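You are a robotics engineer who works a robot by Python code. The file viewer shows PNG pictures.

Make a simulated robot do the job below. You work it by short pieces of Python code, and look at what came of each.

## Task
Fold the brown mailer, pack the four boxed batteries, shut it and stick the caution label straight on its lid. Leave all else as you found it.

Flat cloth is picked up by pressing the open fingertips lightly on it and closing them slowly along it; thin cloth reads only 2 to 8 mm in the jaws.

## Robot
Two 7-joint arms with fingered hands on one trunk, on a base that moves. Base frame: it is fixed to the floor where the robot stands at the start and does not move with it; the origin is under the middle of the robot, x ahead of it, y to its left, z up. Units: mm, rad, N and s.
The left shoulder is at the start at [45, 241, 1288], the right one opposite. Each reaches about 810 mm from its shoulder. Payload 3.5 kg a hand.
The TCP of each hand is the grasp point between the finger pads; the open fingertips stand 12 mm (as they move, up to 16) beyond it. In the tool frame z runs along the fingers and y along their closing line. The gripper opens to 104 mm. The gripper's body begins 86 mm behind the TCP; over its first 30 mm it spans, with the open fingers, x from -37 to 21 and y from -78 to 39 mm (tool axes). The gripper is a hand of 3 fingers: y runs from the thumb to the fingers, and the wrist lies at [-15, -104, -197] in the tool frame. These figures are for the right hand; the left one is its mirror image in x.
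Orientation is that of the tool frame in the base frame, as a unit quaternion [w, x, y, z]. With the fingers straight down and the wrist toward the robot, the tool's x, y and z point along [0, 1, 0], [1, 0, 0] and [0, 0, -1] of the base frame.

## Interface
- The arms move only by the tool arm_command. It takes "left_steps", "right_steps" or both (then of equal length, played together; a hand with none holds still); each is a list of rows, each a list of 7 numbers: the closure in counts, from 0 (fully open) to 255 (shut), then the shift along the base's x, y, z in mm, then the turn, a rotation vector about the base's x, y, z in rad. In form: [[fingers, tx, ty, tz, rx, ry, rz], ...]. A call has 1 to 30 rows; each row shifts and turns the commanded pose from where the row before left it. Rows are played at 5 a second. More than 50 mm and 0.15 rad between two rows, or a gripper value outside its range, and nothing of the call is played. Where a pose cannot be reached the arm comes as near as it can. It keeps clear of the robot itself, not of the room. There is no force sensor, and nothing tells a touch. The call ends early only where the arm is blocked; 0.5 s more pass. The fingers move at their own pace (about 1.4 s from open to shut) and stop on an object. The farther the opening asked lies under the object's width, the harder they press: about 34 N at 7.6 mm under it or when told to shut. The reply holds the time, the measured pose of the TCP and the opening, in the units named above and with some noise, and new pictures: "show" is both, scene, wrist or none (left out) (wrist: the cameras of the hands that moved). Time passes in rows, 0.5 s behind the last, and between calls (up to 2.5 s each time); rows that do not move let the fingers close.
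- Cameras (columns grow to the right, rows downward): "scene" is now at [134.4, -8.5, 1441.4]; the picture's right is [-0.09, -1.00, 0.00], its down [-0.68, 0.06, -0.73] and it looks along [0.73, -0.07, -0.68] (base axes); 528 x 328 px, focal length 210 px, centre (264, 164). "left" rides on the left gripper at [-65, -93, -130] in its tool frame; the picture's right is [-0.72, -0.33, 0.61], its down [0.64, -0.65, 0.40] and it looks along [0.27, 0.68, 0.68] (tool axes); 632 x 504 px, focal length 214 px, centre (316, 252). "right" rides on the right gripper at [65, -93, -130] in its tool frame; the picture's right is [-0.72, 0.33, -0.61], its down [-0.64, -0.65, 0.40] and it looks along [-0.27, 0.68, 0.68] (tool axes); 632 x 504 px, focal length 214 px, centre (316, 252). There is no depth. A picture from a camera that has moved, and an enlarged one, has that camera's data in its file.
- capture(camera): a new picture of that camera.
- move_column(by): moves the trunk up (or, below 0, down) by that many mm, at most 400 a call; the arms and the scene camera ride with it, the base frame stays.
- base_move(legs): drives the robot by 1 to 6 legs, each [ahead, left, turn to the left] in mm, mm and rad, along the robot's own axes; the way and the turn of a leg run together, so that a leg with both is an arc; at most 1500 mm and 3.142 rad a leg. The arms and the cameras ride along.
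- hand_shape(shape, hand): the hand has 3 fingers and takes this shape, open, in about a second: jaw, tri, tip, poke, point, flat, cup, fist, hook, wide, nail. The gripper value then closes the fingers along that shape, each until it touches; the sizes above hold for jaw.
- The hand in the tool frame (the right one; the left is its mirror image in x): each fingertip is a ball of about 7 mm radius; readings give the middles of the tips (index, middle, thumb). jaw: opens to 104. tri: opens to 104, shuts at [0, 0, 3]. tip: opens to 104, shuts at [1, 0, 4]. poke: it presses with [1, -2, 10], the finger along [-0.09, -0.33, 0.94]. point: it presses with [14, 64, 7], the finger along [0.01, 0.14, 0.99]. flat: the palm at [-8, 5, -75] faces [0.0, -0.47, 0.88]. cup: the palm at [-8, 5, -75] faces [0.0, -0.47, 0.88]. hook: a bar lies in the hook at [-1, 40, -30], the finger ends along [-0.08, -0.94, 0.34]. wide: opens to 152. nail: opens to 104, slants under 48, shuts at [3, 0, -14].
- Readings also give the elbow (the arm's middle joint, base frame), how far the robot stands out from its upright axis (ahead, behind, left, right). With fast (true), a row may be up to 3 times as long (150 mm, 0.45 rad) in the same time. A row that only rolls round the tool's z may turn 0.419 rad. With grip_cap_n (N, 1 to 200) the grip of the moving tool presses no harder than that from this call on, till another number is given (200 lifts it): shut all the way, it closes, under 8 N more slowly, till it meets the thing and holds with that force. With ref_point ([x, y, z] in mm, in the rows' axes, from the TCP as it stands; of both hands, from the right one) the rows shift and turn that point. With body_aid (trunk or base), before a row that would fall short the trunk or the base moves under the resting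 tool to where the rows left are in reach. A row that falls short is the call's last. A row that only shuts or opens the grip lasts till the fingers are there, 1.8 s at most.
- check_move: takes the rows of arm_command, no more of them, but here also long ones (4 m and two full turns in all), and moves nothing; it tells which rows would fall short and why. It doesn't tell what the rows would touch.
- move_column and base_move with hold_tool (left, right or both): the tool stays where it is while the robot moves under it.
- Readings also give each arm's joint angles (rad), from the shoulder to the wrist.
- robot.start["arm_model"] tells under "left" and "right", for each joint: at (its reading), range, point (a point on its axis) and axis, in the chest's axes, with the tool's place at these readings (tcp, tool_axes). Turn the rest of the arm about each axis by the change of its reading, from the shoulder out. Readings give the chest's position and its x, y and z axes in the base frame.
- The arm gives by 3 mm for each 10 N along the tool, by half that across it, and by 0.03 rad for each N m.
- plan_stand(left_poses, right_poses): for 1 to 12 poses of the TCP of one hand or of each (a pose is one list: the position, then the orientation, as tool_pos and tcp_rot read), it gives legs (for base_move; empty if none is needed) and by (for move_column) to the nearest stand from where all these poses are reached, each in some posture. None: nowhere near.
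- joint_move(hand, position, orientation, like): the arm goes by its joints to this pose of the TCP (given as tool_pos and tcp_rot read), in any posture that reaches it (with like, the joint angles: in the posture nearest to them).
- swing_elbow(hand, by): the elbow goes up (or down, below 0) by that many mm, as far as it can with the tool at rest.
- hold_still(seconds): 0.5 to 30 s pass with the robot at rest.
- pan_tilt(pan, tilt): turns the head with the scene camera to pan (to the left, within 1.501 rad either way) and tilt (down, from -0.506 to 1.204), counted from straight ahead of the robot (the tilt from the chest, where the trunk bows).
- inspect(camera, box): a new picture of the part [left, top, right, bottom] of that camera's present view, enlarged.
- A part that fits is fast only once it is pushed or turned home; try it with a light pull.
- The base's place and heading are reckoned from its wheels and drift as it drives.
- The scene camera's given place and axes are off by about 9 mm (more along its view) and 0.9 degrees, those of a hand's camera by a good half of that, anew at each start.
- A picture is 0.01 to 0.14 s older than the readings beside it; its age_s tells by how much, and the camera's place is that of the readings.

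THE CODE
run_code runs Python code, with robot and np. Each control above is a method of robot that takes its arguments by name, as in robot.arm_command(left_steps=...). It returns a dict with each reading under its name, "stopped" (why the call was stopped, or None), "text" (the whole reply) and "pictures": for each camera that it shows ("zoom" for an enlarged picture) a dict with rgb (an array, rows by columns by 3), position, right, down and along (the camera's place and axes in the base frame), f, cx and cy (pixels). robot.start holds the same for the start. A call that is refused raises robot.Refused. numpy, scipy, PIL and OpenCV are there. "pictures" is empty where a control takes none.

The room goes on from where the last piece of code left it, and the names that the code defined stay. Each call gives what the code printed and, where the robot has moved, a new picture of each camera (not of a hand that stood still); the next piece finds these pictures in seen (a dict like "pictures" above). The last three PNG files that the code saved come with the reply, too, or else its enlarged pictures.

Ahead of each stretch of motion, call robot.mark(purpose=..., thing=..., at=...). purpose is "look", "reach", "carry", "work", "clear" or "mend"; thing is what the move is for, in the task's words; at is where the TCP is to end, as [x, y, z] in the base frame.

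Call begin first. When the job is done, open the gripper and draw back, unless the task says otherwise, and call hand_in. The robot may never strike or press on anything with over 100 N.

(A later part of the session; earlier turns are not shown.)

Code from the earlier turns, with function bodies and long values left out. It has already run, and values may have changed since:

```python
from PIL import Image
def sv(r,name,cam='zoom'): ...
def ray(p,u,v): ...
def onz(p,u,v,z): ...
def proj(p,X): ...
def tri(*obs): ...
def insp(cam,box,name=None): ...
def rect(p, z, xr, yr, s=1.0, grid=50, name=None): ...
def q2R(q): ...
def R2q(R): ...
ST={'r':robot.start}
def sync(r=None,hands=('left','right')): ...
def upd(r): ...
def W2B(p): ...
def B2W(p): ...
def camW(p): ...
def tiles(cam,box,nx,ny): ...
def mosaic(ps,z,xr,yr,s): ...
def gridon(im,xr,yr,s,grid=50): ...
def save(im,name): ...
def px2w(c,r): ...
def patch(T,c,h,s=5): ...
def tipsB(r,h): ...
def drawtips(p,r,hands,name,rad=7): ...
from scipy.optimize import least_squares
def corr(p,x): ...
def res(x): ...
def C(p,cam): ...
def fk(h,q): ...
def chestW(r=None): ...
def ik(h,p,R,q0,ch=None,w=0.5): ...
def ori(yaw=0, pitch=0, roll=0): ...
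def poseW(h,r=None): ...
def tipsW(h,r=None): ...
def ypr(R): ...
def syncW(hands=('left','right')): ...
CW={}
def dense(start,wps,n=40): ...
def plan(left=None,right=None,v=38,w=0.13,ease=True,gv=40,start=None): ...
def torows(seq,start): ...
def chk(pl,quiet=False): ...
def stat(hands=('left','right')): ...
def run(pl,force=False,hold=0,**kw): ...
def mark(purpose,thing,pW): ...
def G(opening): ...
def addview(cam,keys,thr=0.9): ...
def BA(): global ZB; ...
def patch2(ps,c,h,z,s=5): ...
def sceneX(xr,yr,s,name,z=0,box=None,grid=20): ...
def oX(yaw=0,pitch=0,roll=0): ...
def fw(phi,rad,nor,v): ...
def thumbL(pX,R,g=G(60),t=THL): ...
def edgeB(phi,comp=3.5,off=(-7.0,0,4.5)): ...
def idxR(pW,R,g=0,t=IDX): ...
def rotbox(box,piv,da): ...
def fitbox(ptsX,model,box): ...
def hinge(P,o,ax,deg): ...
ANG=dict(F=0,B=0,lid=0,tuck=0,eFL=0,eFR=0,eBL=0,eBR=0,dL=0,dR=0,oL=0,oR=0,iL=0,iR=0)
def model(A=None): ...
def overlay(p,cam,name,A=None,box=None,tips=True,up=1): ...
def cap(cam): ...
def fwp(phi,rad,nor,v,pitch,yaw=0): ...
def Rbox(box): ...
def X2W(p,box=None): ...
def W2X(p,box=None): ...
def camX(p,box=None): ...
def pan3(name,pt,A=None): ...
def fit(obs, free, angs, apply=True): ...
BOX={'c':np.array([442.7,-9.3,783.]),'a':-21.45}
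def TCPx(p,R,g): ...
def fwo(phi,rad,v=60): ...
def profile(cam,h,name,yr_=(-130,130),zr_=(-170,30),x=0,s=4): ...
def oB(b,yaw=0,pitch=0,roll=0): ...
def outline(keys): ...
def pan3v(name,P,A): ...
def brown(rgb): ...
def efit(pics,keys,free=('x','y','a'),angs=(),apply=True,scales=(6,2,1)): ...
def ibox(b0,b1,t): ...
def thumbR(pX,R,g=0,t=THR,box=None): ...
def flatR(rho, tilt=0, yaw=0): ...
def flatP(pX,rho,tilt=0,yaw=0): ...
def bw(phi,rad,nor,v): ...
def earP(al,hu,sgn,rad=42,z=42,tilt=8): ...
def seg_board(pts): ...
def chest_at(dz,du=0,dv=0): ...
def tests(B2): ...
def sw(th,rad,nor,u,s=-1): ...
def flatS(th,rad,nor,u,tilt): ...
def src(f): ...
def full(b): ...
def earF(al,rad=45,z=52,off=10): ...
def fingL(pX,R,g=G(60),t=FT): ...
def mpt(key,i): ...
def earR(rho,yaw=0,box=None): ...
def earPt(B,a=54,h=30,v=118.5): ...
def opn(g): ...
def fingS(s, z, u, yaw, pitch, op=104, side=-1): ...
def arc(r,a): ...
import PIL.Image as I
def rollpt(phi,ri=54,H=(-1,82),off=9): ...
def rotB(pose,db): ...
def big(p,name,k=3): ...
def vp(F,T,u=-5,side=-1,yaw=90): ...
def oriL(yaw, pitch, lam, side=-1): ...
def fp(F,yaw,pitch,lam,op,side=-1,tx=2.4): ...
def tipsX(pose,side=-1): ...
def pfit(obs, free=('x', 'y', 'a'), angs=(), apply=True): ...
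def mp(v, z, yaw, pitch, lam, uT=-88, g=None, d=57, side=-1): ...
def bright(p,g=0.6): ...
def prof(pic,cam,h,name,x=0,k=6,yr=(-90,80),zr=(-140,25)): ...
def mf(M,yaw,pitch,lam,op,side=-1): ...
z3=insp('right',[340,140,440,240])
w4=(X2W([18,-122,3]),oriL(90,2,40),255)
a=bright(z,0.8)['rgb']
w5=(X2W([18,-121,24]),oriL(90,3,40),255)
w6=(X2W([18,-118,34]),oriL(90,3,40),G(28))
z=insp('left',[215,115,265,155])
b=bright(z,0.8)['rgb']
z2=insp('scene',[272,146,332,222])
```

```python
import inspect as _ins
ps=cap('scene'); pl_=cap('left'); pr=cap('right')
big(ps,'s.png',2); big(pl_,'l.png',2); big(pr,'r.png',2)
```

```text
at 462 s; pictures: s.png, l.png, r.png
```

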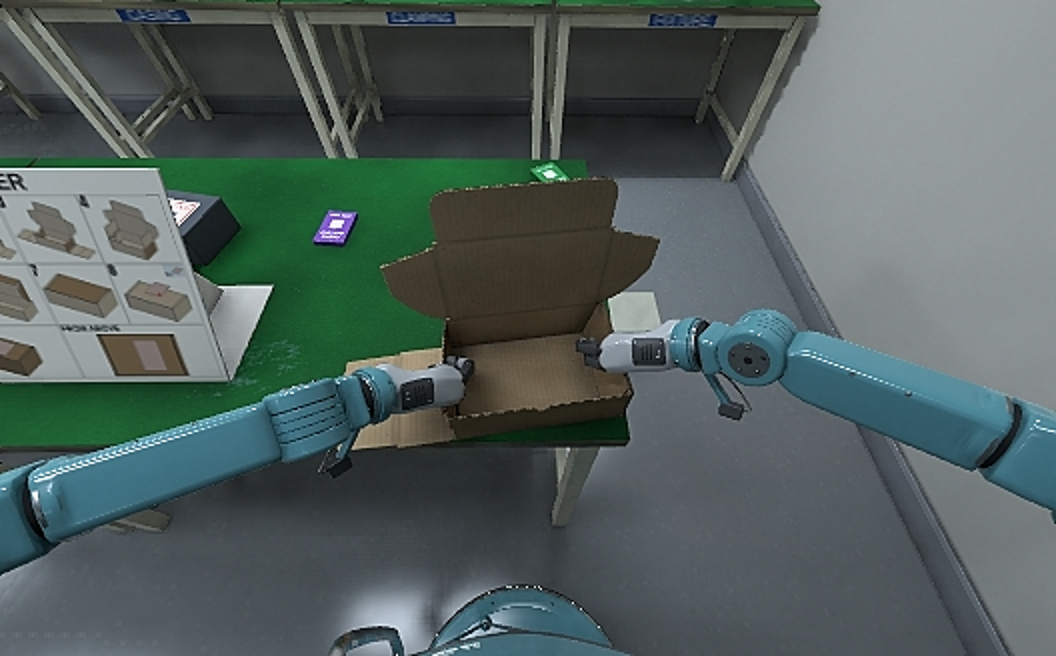

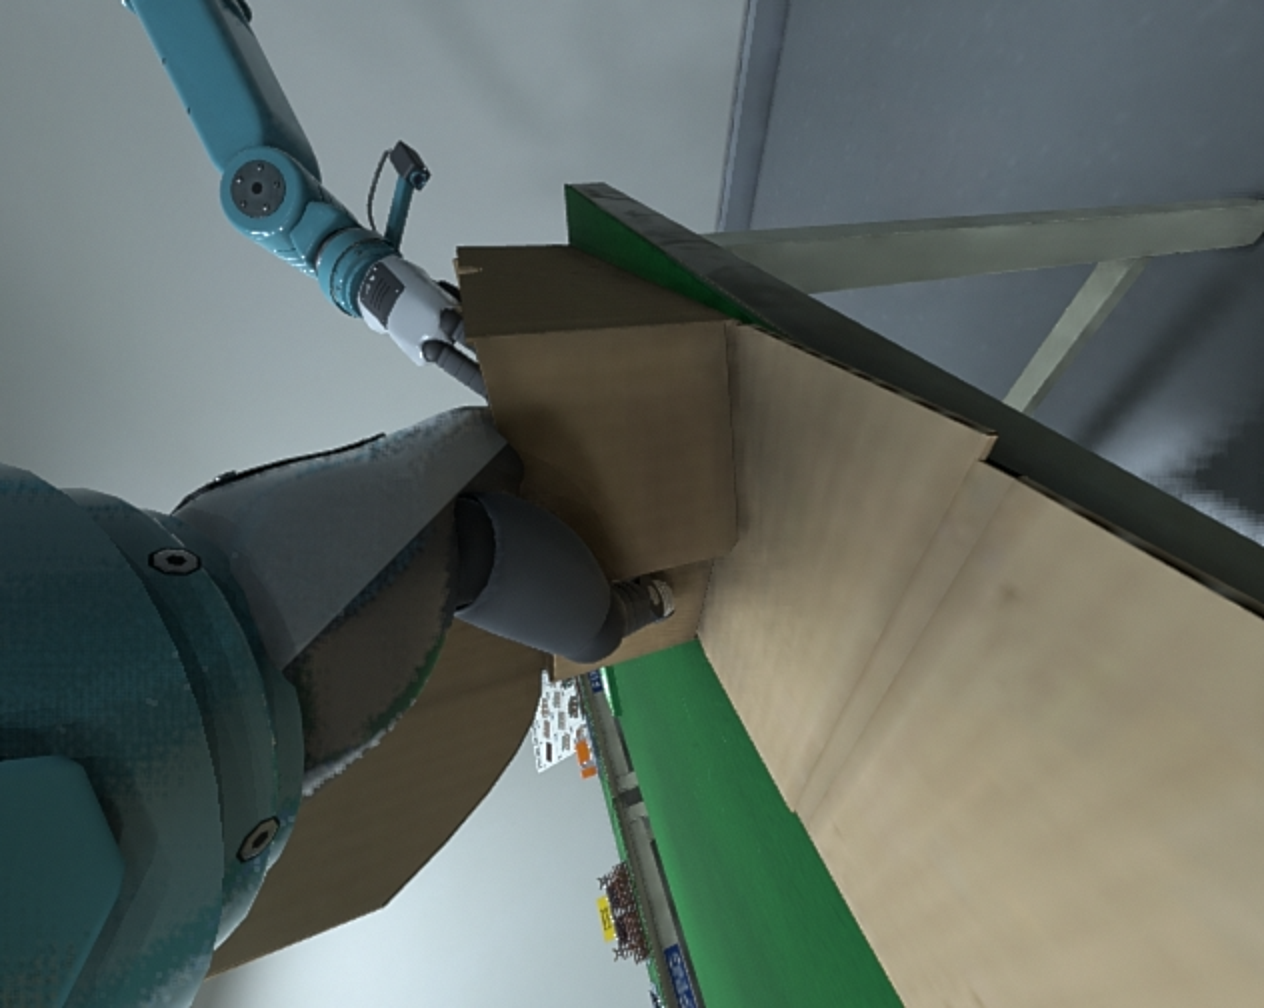

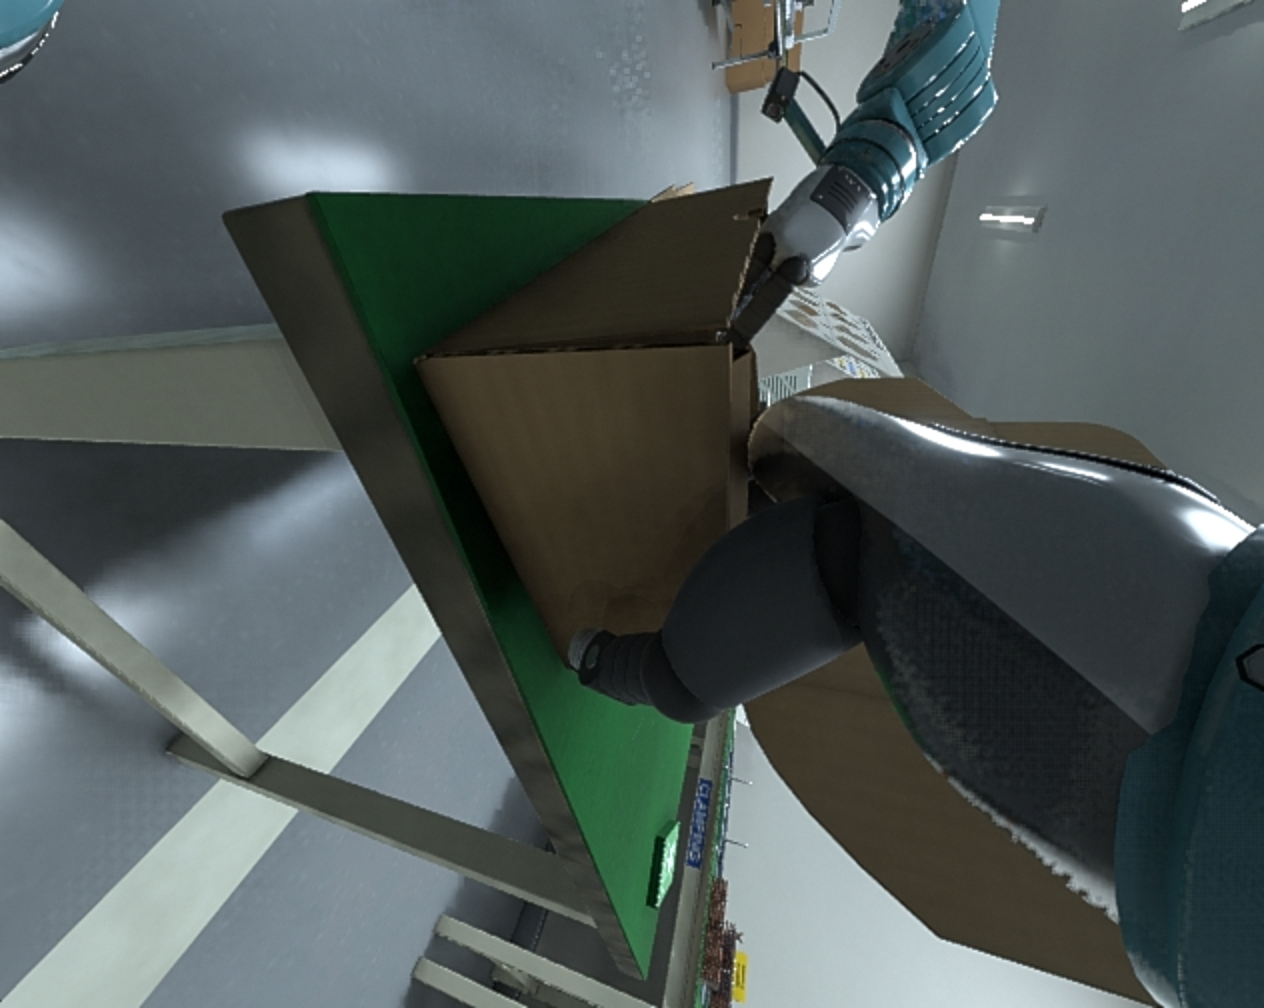

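```python
p=insp('right',[335,150,405,206]); big(p,'a.png',2)
Image.fromarray(bright(p,0.55)).resize((1264,1008)).save('a.png') if not isinstance(bright(p,0.55),Image.Image) else bright(p,0.55).save('a.png')
p2=insp('scene',[262,140,342,220]); big(p2,'b.png',2)
p3=insp('left',[205,100,305,180]); big(p3,'c.png',2)
print(p['rgb'].shape,p['f'],p2['rgb'].shape,p2['f'])
```

```text
Traceback (most recent call last):
  File "code117", line 2, in <module>
    Image.fromarray(bright(p,0.55)).resize((1264,1008)).save('a.png') if not isinstance(bright(p,0.55),Image.Image) else bright(p,0.55).save('a.png')
    ~~~~~~~~~~~~~~~^^^^^^^^^^^^^^^^
AttributeError: 'dict' object has no attribute '__array_interface__'
at 462 s; pictures: a.png
```

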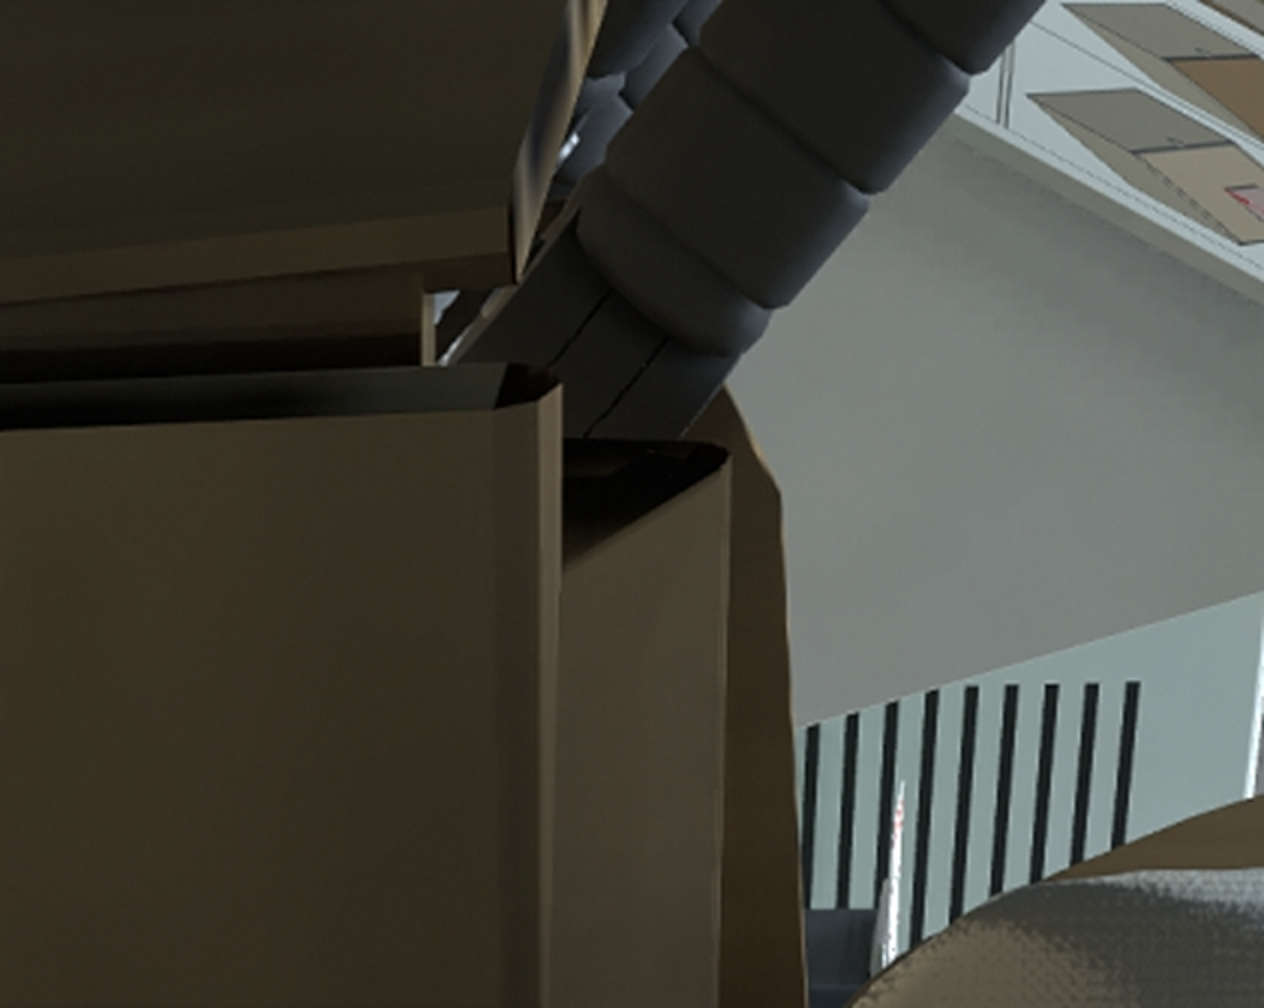

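```python
print(W2X(poseW('right')[0]).round(1), W2X(poseW('left')[0]).round(1), W2X(CW['left'][0]).round(1))
def tipL(PX,R,g,t): return (X2W(PX)-R.apply(t),R,g)
op=22; th=np.array([0,-(op+13.5)/2,2.5])
R1=oriL(-90,0,48,1); R2=oriL(-90,4,24,1); R3=oriL(-90,8,15,1); R4=oriL(-90,18,12,1)
pL=[(X2W([21,123,31]),R1,255),
    (X2W([21,123,31]),R1,G(op)),
    tipL([28,132,44],R2,G(op),th),
    tipL([34,104,48],R3,G(op),th),
    tipL([36,84,48],R3,G(op),th)]
pl1=plan(left=pL,v=30)
print(len(pl1['left']),chk(pl1,True))
st={'left':pl1['left'][-1],'right':CW['right']}
pL2=[tipL([30,82,80],R3,G(op),th),tipL([34,30,102],R3,G(op),th),tipL([40,-80,104],R4,255,[-6,7,4]),tipL([42,-112,98],R4,255,[-6,7,4])]
pl2=plan(left=pL2,start=st)
allp={'left':pl1['left']+pl2['left']}
print(len(allp['left']),chk(allp,True))
```

```text
[  18.  -118.6   33.8] [ 21.7 119.9  28.3] [ 21.3 123.4  21.9]
9 True
16 True
at 462 s; pictures: scene
```

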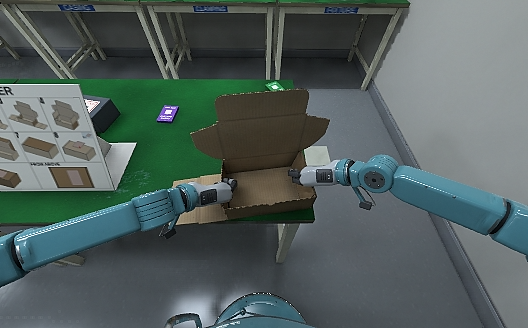

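```python
mark('work','right inner wall of the mailer: hold it out against the ears',CW['right'][0])
pR=CW['right']
r=run({'right':[(pR[0],pR[1],255)]},grip_cap_n=8)
mark('work','left back ear of the mailer: bend it in',pl1['left'][-1][0])
r=run(pl1,hold=2)
print(W2X(tipsW('left')).round(1),W2X(tipsW('right')).round(1))
p2=insp('scene',[200,130,340,230]); big(p2,'b.png',2)
```

```text
right p [ 431.5 -233.3  816.4] ypr [ 95.5   3.8 -39.8] err [ 1.1 -3.2 -0.6] rot err [-0.1  0.1 -0.2] open 18.0 tips [[6.1, 19.0, 2.4], [-11.0, 18.3, 4.1], [0.3, -9.5, 1.7]] q [ 0.83  0.84 -1.25  1.74  1.29 -0.4  -1.29] elbow [ 147. -551. 1056.]
left p [422.7 -45.1 836. ] ypr [-79.6   8.4  14.9] err [ 1.2 -0.4  0.1] rot err [-0.1 -0.   0.1] open 22.9 tips [[-6.7, 17.3, 3.7], [10.9, 18.3, 3.7], [0.0, -19.3, 3.2]] q [ 1.07  0.66 -1.41  1.68  1.22 -0.59 -0.57] elbow [ 206.  301. 1070.]
[[31.1 48.3 50.2]
 [48.1 48.  54.8]
 [37.3 84.8 47.2]] [[  17.2 -104.1   27.5]
 [  30.5 -104.5   38.6]
 [  19.8 -123.6   31. ]]
at 467 s; pictures: scene, right, left, b.png
```

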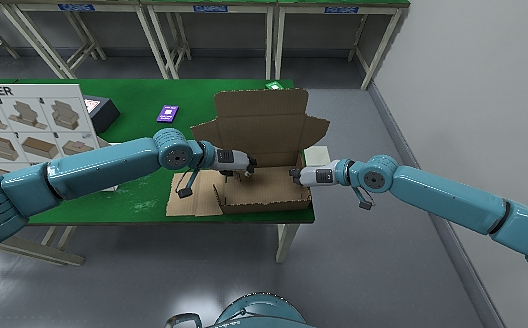

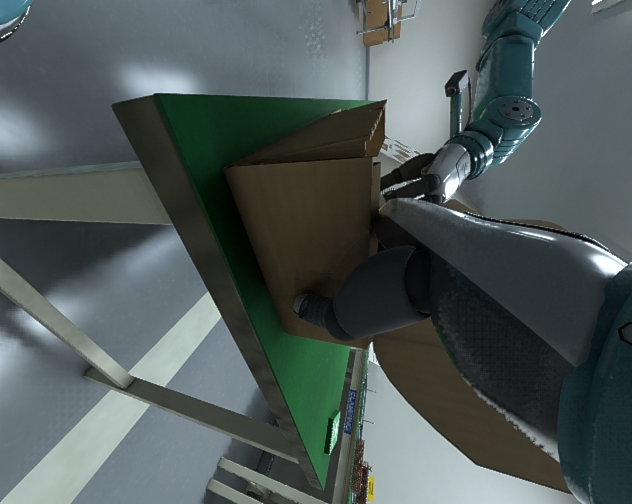

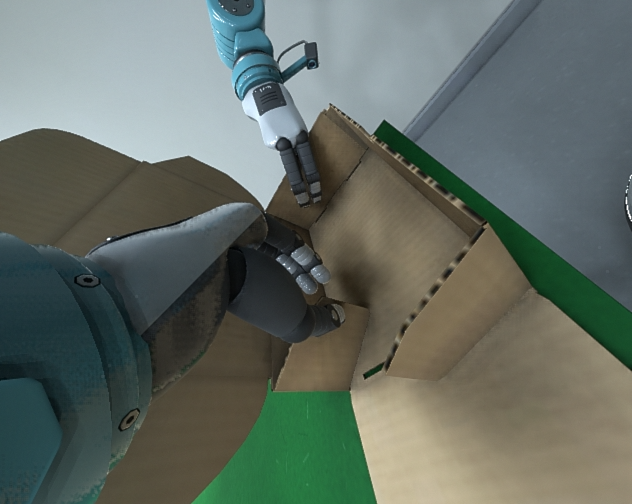

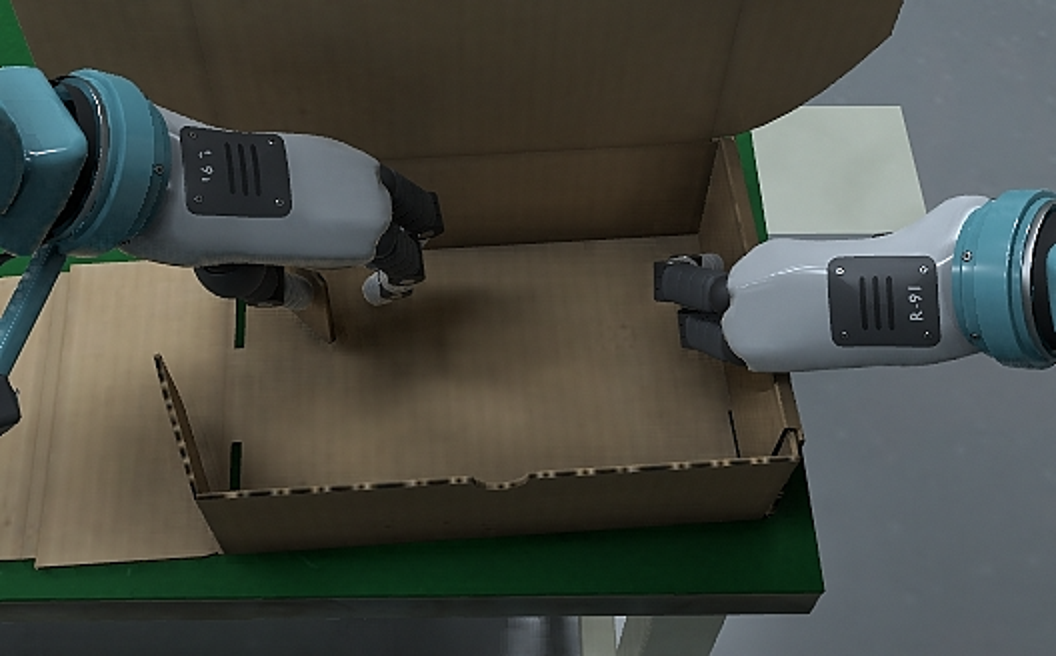

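```python
p=insp('left',[295,95,395,175]); big(p,'a.png',2)
p=insp('left',[290,170,360,250]); big(p,'b.png',2)
ps=cap('scene'); pl_=cap('left'); pr=cap('right')
print(ST['r']['right_fingertips'],ST['r']['right_opening'])
ANG['eBL']=125; ANG['iR']=180; ANG['F']=88
efit([C(ps,'scene'),C(pl_,'left'),C(pr,'right')],['tuck','dL','dR','iL','oL'],angs=('B',))
overlay(pl_,'left','c.png',up=2)
```

```text
[[5.7, 14.8, 3.8], [-11.7, 15.0, 3.8], [0.8, -4.4, 2.1]] 12.7
inl 0.2 {'c': array([ 408.559, -105.85 ,  783.   ]), 'a': 4.4658352654914095, 'rx': 0, 'ry': 0} {'B': 91.2}
at 467 s; pictures: a.png, b.png, c.png
```

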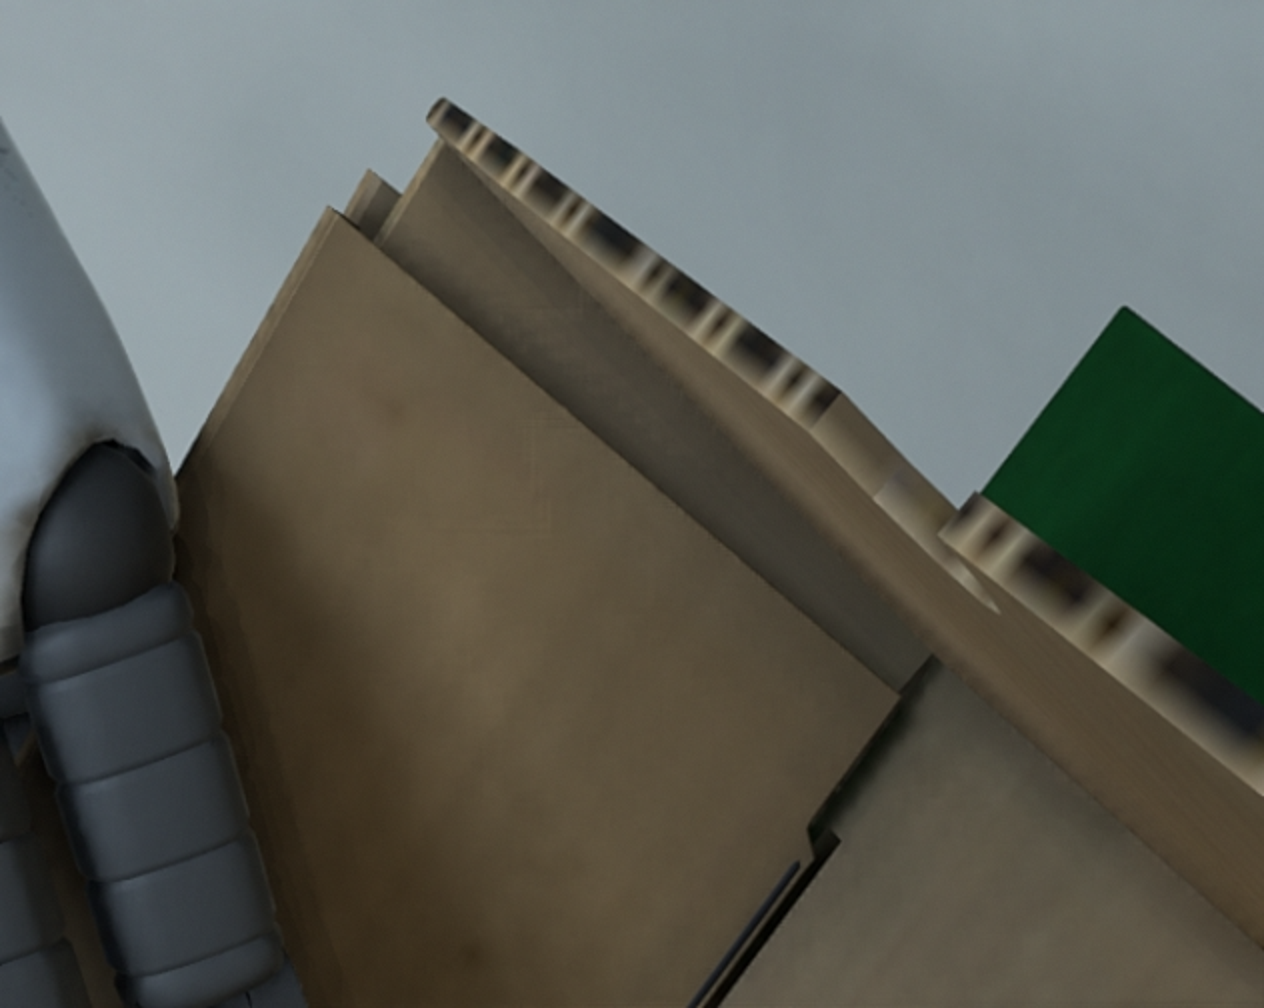

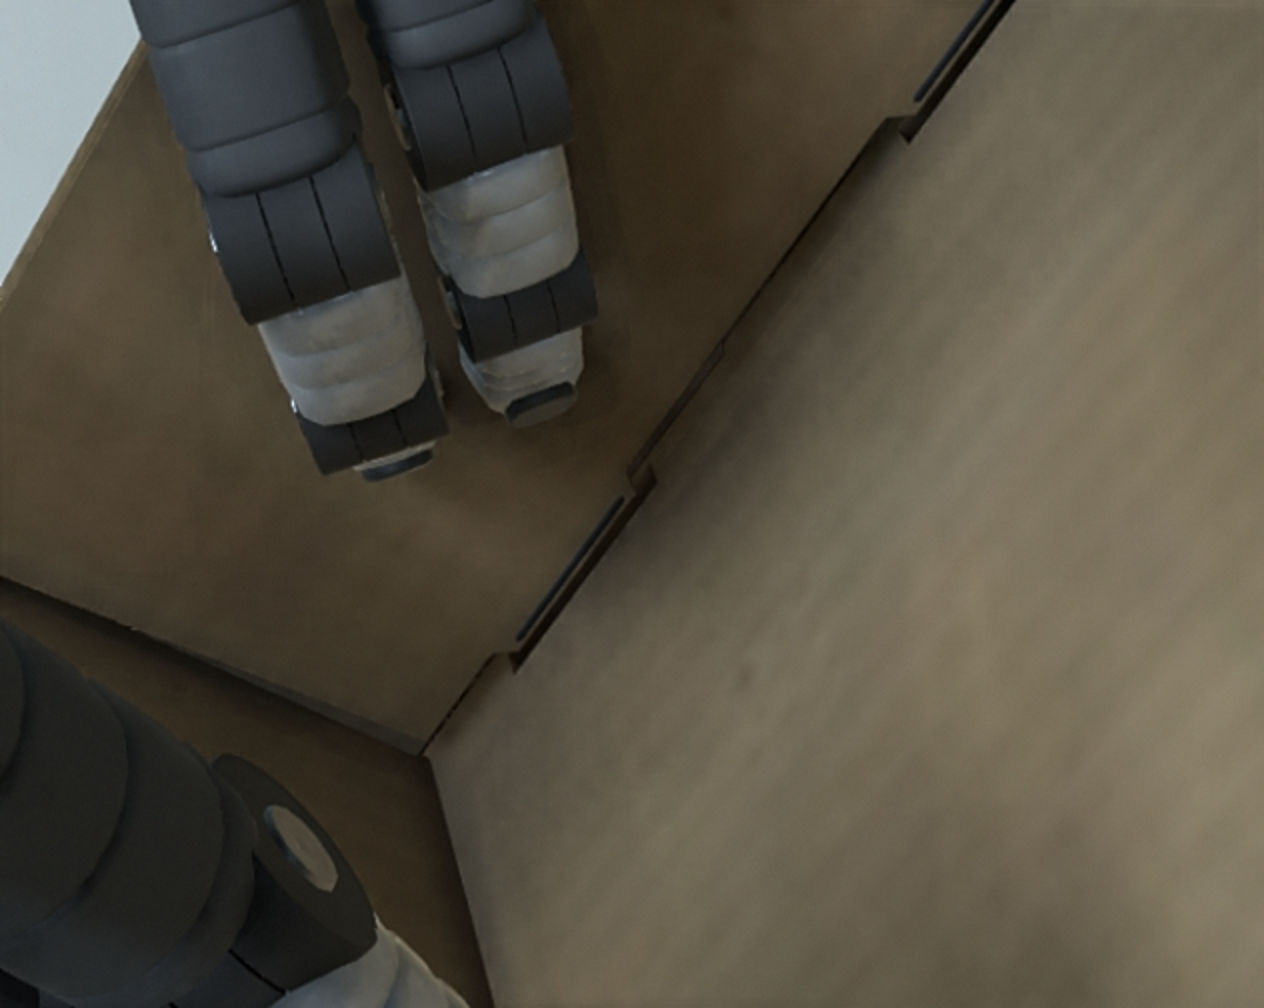

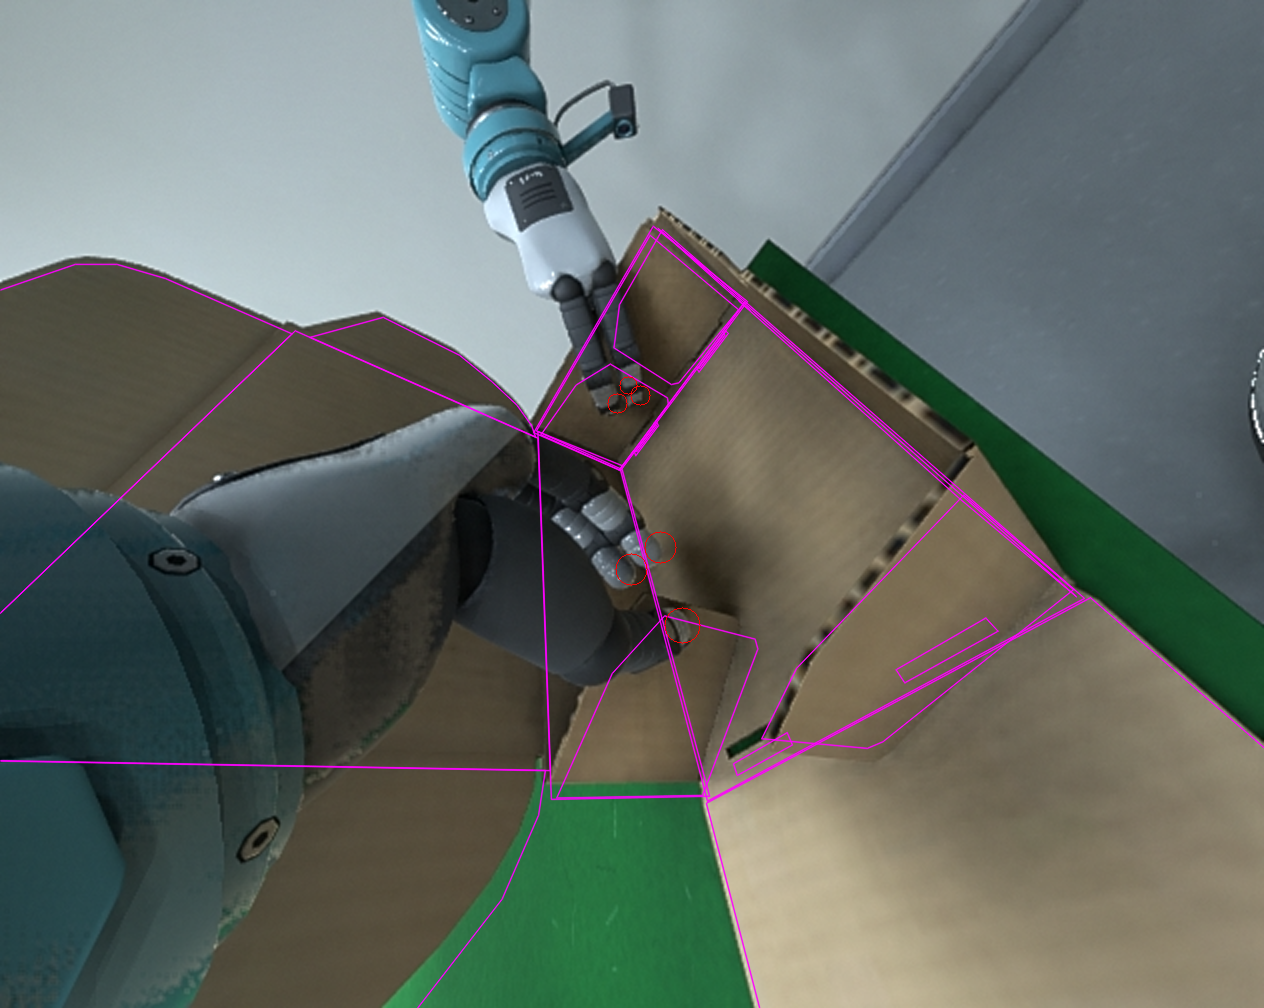

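```python
def xfit(obs,free=('x','y','a'),apply=True):
    # obs: (Cpic,col,row,pointX)
    def unpack(x):
        b={'c':BOX['c'].copy(),'a':BOX['a'],'rx':BOX.get('rx',0),'ry':BOX.get('ry',0)}
        for k,val in zip(free,x):
            if k in 'xyz' and len(k)==1: b['c']['xyz'.index(k)]=val
            else: b[k]=float(val)
        return b
    def f(x):
        b=unpack(x); o=[]
        for p,c,r,P in obs:
            X=X2W(np.array(P,float),b); d=((X-p['position'])@p['along'])/p['f']
            o.append((proj(p,X)-[c,r])*d)
        return np.concatenate(o)
    x=np.array([BOX['c']['xyz'.index(k)] if k in ('x','y','z') else BOX.get(k,0) for k in free],float)
    s=least_squares(f,x); b=unpack(x:=s.x); print(b,s.fun.reshape(-1,2).round(1).tolist())
    if apply: BOX.update(b)
def zpt(x,y,k=2): return ((x+.5)/k-.5,(y+.5)/k-.5)
za=insp('left',[295,95,395,175]); zb=insp('left',[290,170,360,250])
cl=C(pl_,'left'); ca=C(za,'left'); cb=C(zb,'left'); cs=C(p2,'scene')
obs=[(cl,*zpt(701,783),[77.5,120,0]),(cl,*zpt(1073,583),[-77.5,120,0]),
     (ca,*zpt(840,838),[-56.5,-112.5,0]),(cb,*zpt(908,141),[-25,-112.5,0]),(cb,*zpt(656,482),[25,-112.5,0]),(cb,*zpt(516,672),[56.5,-112.5,0]),
     (cs,*zpt(243,348),[25,112.5,0]),(cs,*zpt(241,442),[-25,112.5,0]),(cs,*zpt(731,411),[-25,-112.5,0])]
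xfit(obs,apply=False); xfit(obs[:6],apply=False); xfit(obs,('x','y','a','z','rx','ry'),apply=False); xfit(obs)
print(W2X(tipsW('right')).round(1))
```

```text
{'c': array([ 406.935, -110.728,  783.   ]), 'a': 4.16895838617328, 'rx': 0, 'ry': 0} [[2.0, 1.3], [0.3, -0.4], [3.1, 2.6], [3.4, 2.1], [3.3, 1.9], [3.1, 1.8], [4.2, -1.2], [3.7, -0.9], [1.1, -0.5]]
{'c': array([ 407.754, -113.032,  783.   ]), 'a': 4.129789641688682, 'rx': 0, 'ry': 0} [[0.8, -1.1], [-2.6, -1.8], [2.0, 2.3], [2.4, 1.5], [2.4, 1.1], [2.3, 0.9]]
{'c': array([ 405.601, -109.249,  787.334]), 'a': 4.214829127401682, 'rx': -0.3333091083991424, 'ry': 0.09602290887813912} [[0.7, 2.8], [1.9, -0.8], [0.8, -0.5], [0.8, -0.6], [0.4, -0.2], [0.0, 0.1], [2.1, -1.8], [1.6, -1.3], [0.6, -1.7]]
{'c': array([ 406.935, -110.728,  783.   ]), 'a': 4.16895838617328, 'rx': 0, 'ry': 0} [[2.0, 1.3], [0.3, -0.4], [3.1, 2.6], [3.4, 2.1], [3.3, 1.9], [3.1, 1.8], [4.2, -1.2], [3.7, -0.9], [1.1, -0.5]]
[[  12.9 -107.    27.5]
 [  26.3 -106.4   38.6]
 [  16.9 -126.1   31. ]]
at 467 s; pictures: 551_zoom.png, 552_zoom.png
```

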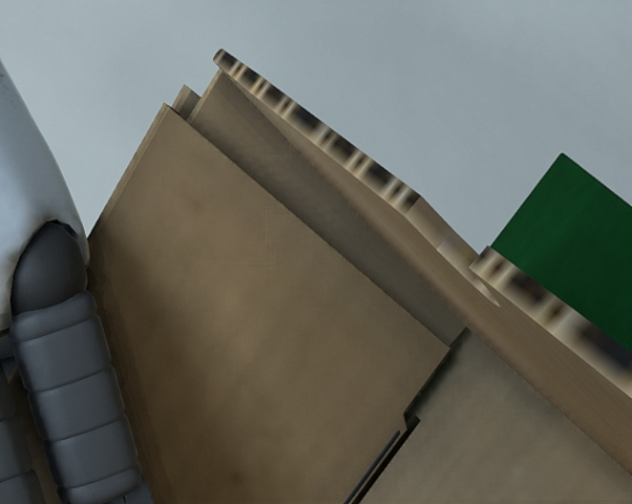

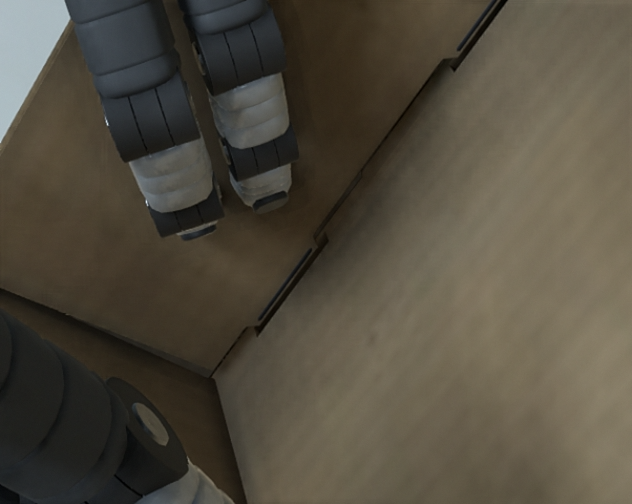

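```python
BOX['c'][1]+=2.0
T=W2X(tipsW('left')); print(T.round(1))
d=T[2][:2]-[76.5,118.5]; print('ear angle',90+np.degrees(np.arctan2(-d[1],-d[0]))+np.degrees(np.arcsin(8.3/np.linalg.norm(d))),np.linalg.norm(d))
R3=oriL(-90,10,15,1); R4=oriL(-90,18,12,1); IX=np.array([-6,7,4.])
pA=plan(left=[tipL([34,80,49],R3,G(op),th)],v=20)
st={'left':pA['left'][-1],'right':CW['right']}
pB=plan(left=[tipL([29,82,84],R3,G(op),th),tipL([32,30,104],R3,G(op),th),tipL([38,-80,104],R4,255,IX),tipL([42,-114.5,95],R4,255,IX)],start=st)
allp={'left':pA['left']+[pA['left'][-1]]+pB['left']}
print(len(allp['left']),chk(allp,True))
```

```text
[[16.2 44.1 50.2]
 [33.1 44.9 54.8]
 [19.9 81.  47.2]]
ear angle 130.56270698792886 67.92828655524039
9 True
at 467 s; pictures: scene
```

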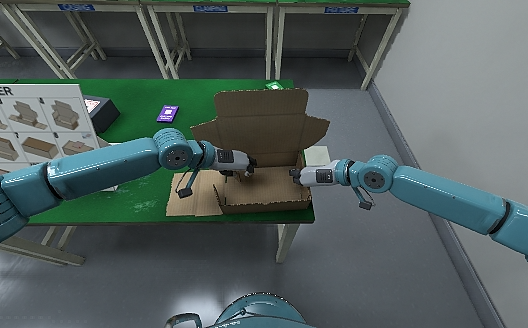

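```python
mark('reach','top of the right inner wall of the mailer',allp['left'][-1][0])
r=run(allp)
print(W2X(tipsW('left')).round(1),W2X(tipsW('right')).round(1))
pl_=cap('left'); overlay(pl_,'left','c.png',up=2)
p2=insp('scene',[200,130,340,230]); big(p2,'b.png',2)
```

```text
left p [ 462.6 -213.9  880.1] ypr [-81.9  18.4  11.6] err [ 1.1 -2.6 -0.6] rot err [ 0.  -0.2  0.2] open 0.3 tips [[-6.5, 5.4, 4.1], [11.1, 3.6, 3.1], [-0.1, -3.7, 1.9]] q [ 1.16  0.19 -1.35  1.25  1.47 -0.58 -0.75] elbow [ 256.  165. 1068.]
[[  42.4 -115.8   93.6]
 [  59.4 -112.6   97.6]
 [  48.2 -106.    94.2]] [[  13.8 -107.    28.1]
 [  24.1 -108.8   37.7]
 [  16.8 -128.3   30.8]]
at 469 s; pictures: scene, left, c.png, b.png
```

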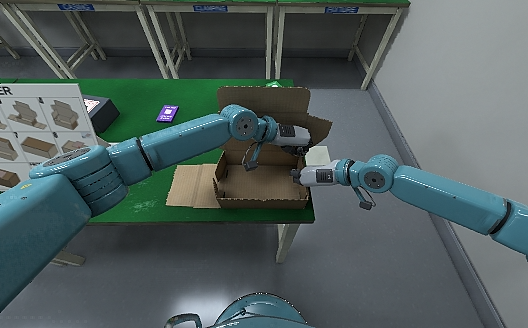

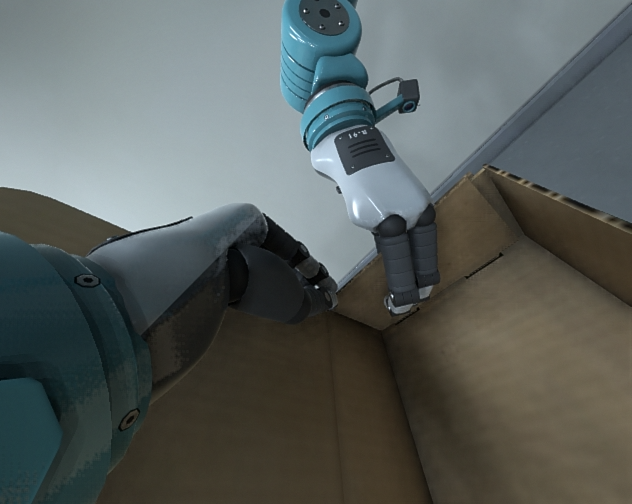

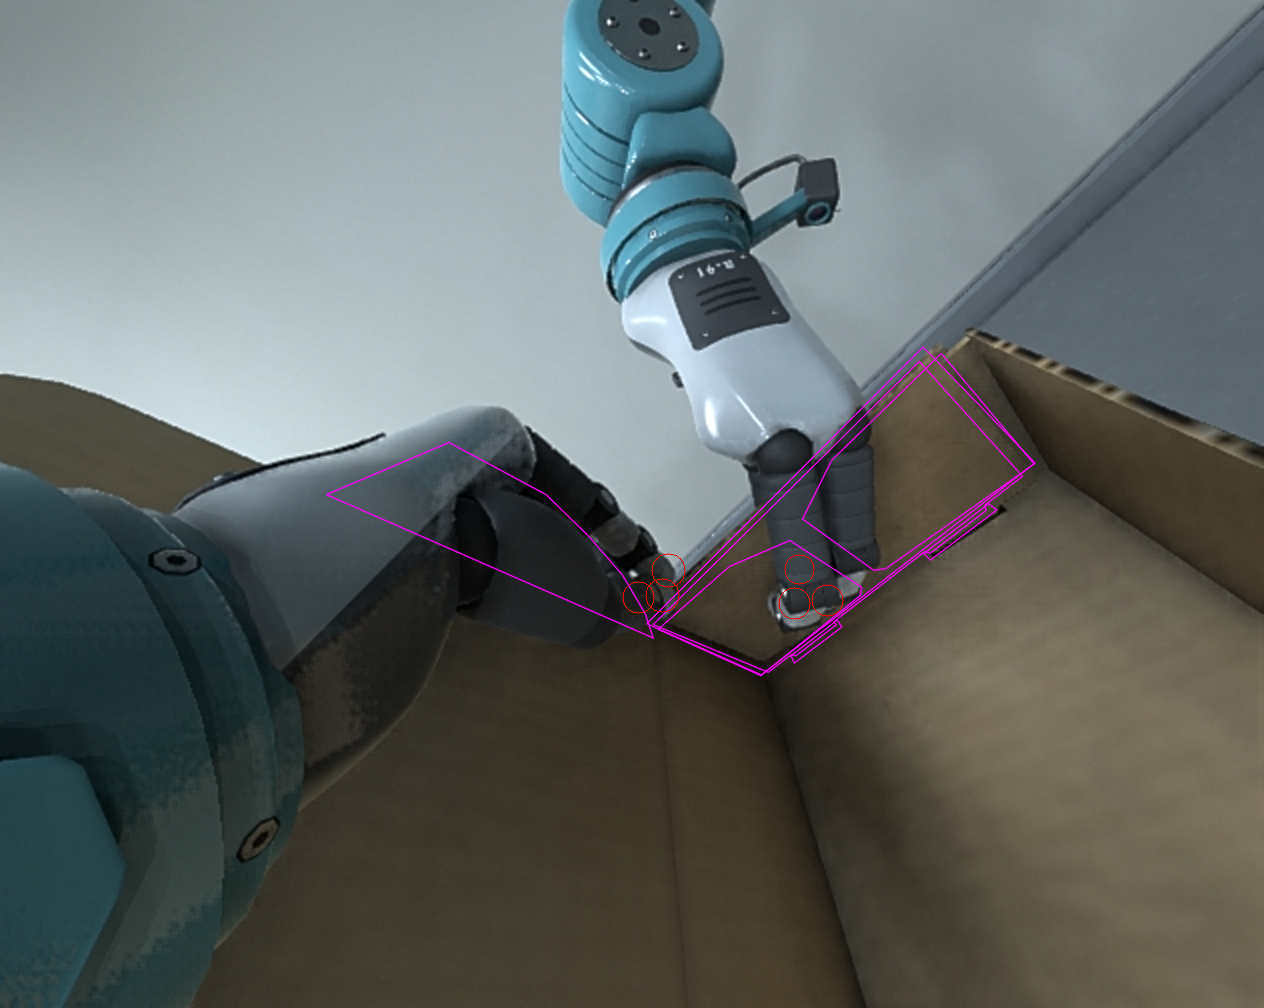

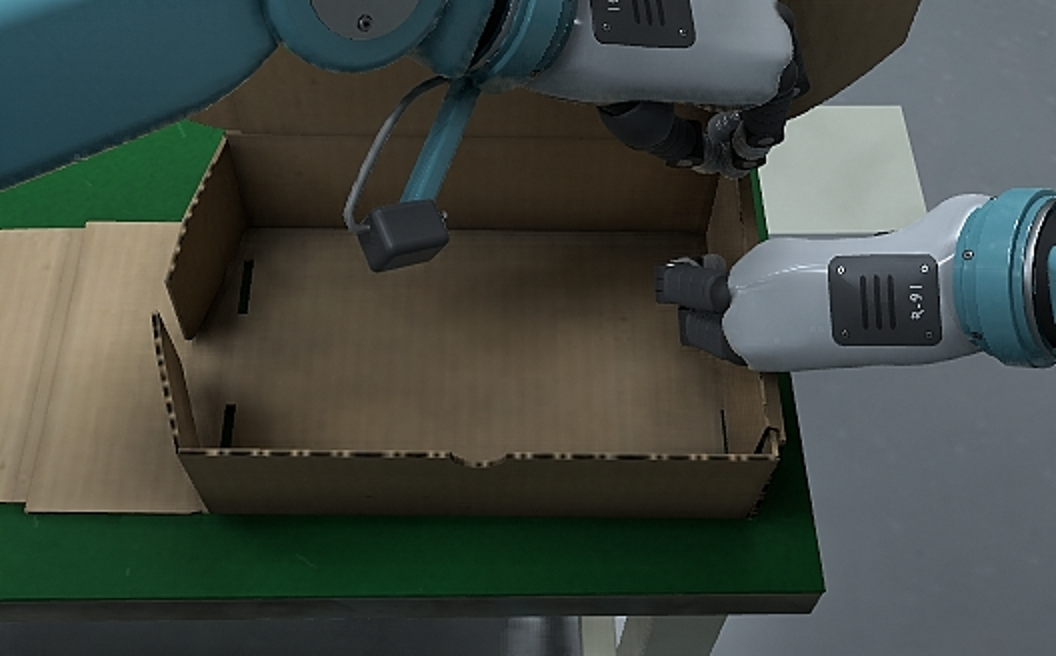

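```python
za=insp('left',[440,155,545,285]); big(za,'a.png',2)
zb=insp('left',[300,255,425,355]); big(zb,'b.png',2)
zr=insp('right',[335,140,425,212]); big(zr,'c.png',2)
print(za['rgb'].shape,zb['rgb'].shape)
```

```text
(504, 632, 3) (504, 632, 3)
at 469 s; pictures: a.png, b.png, c.png
```

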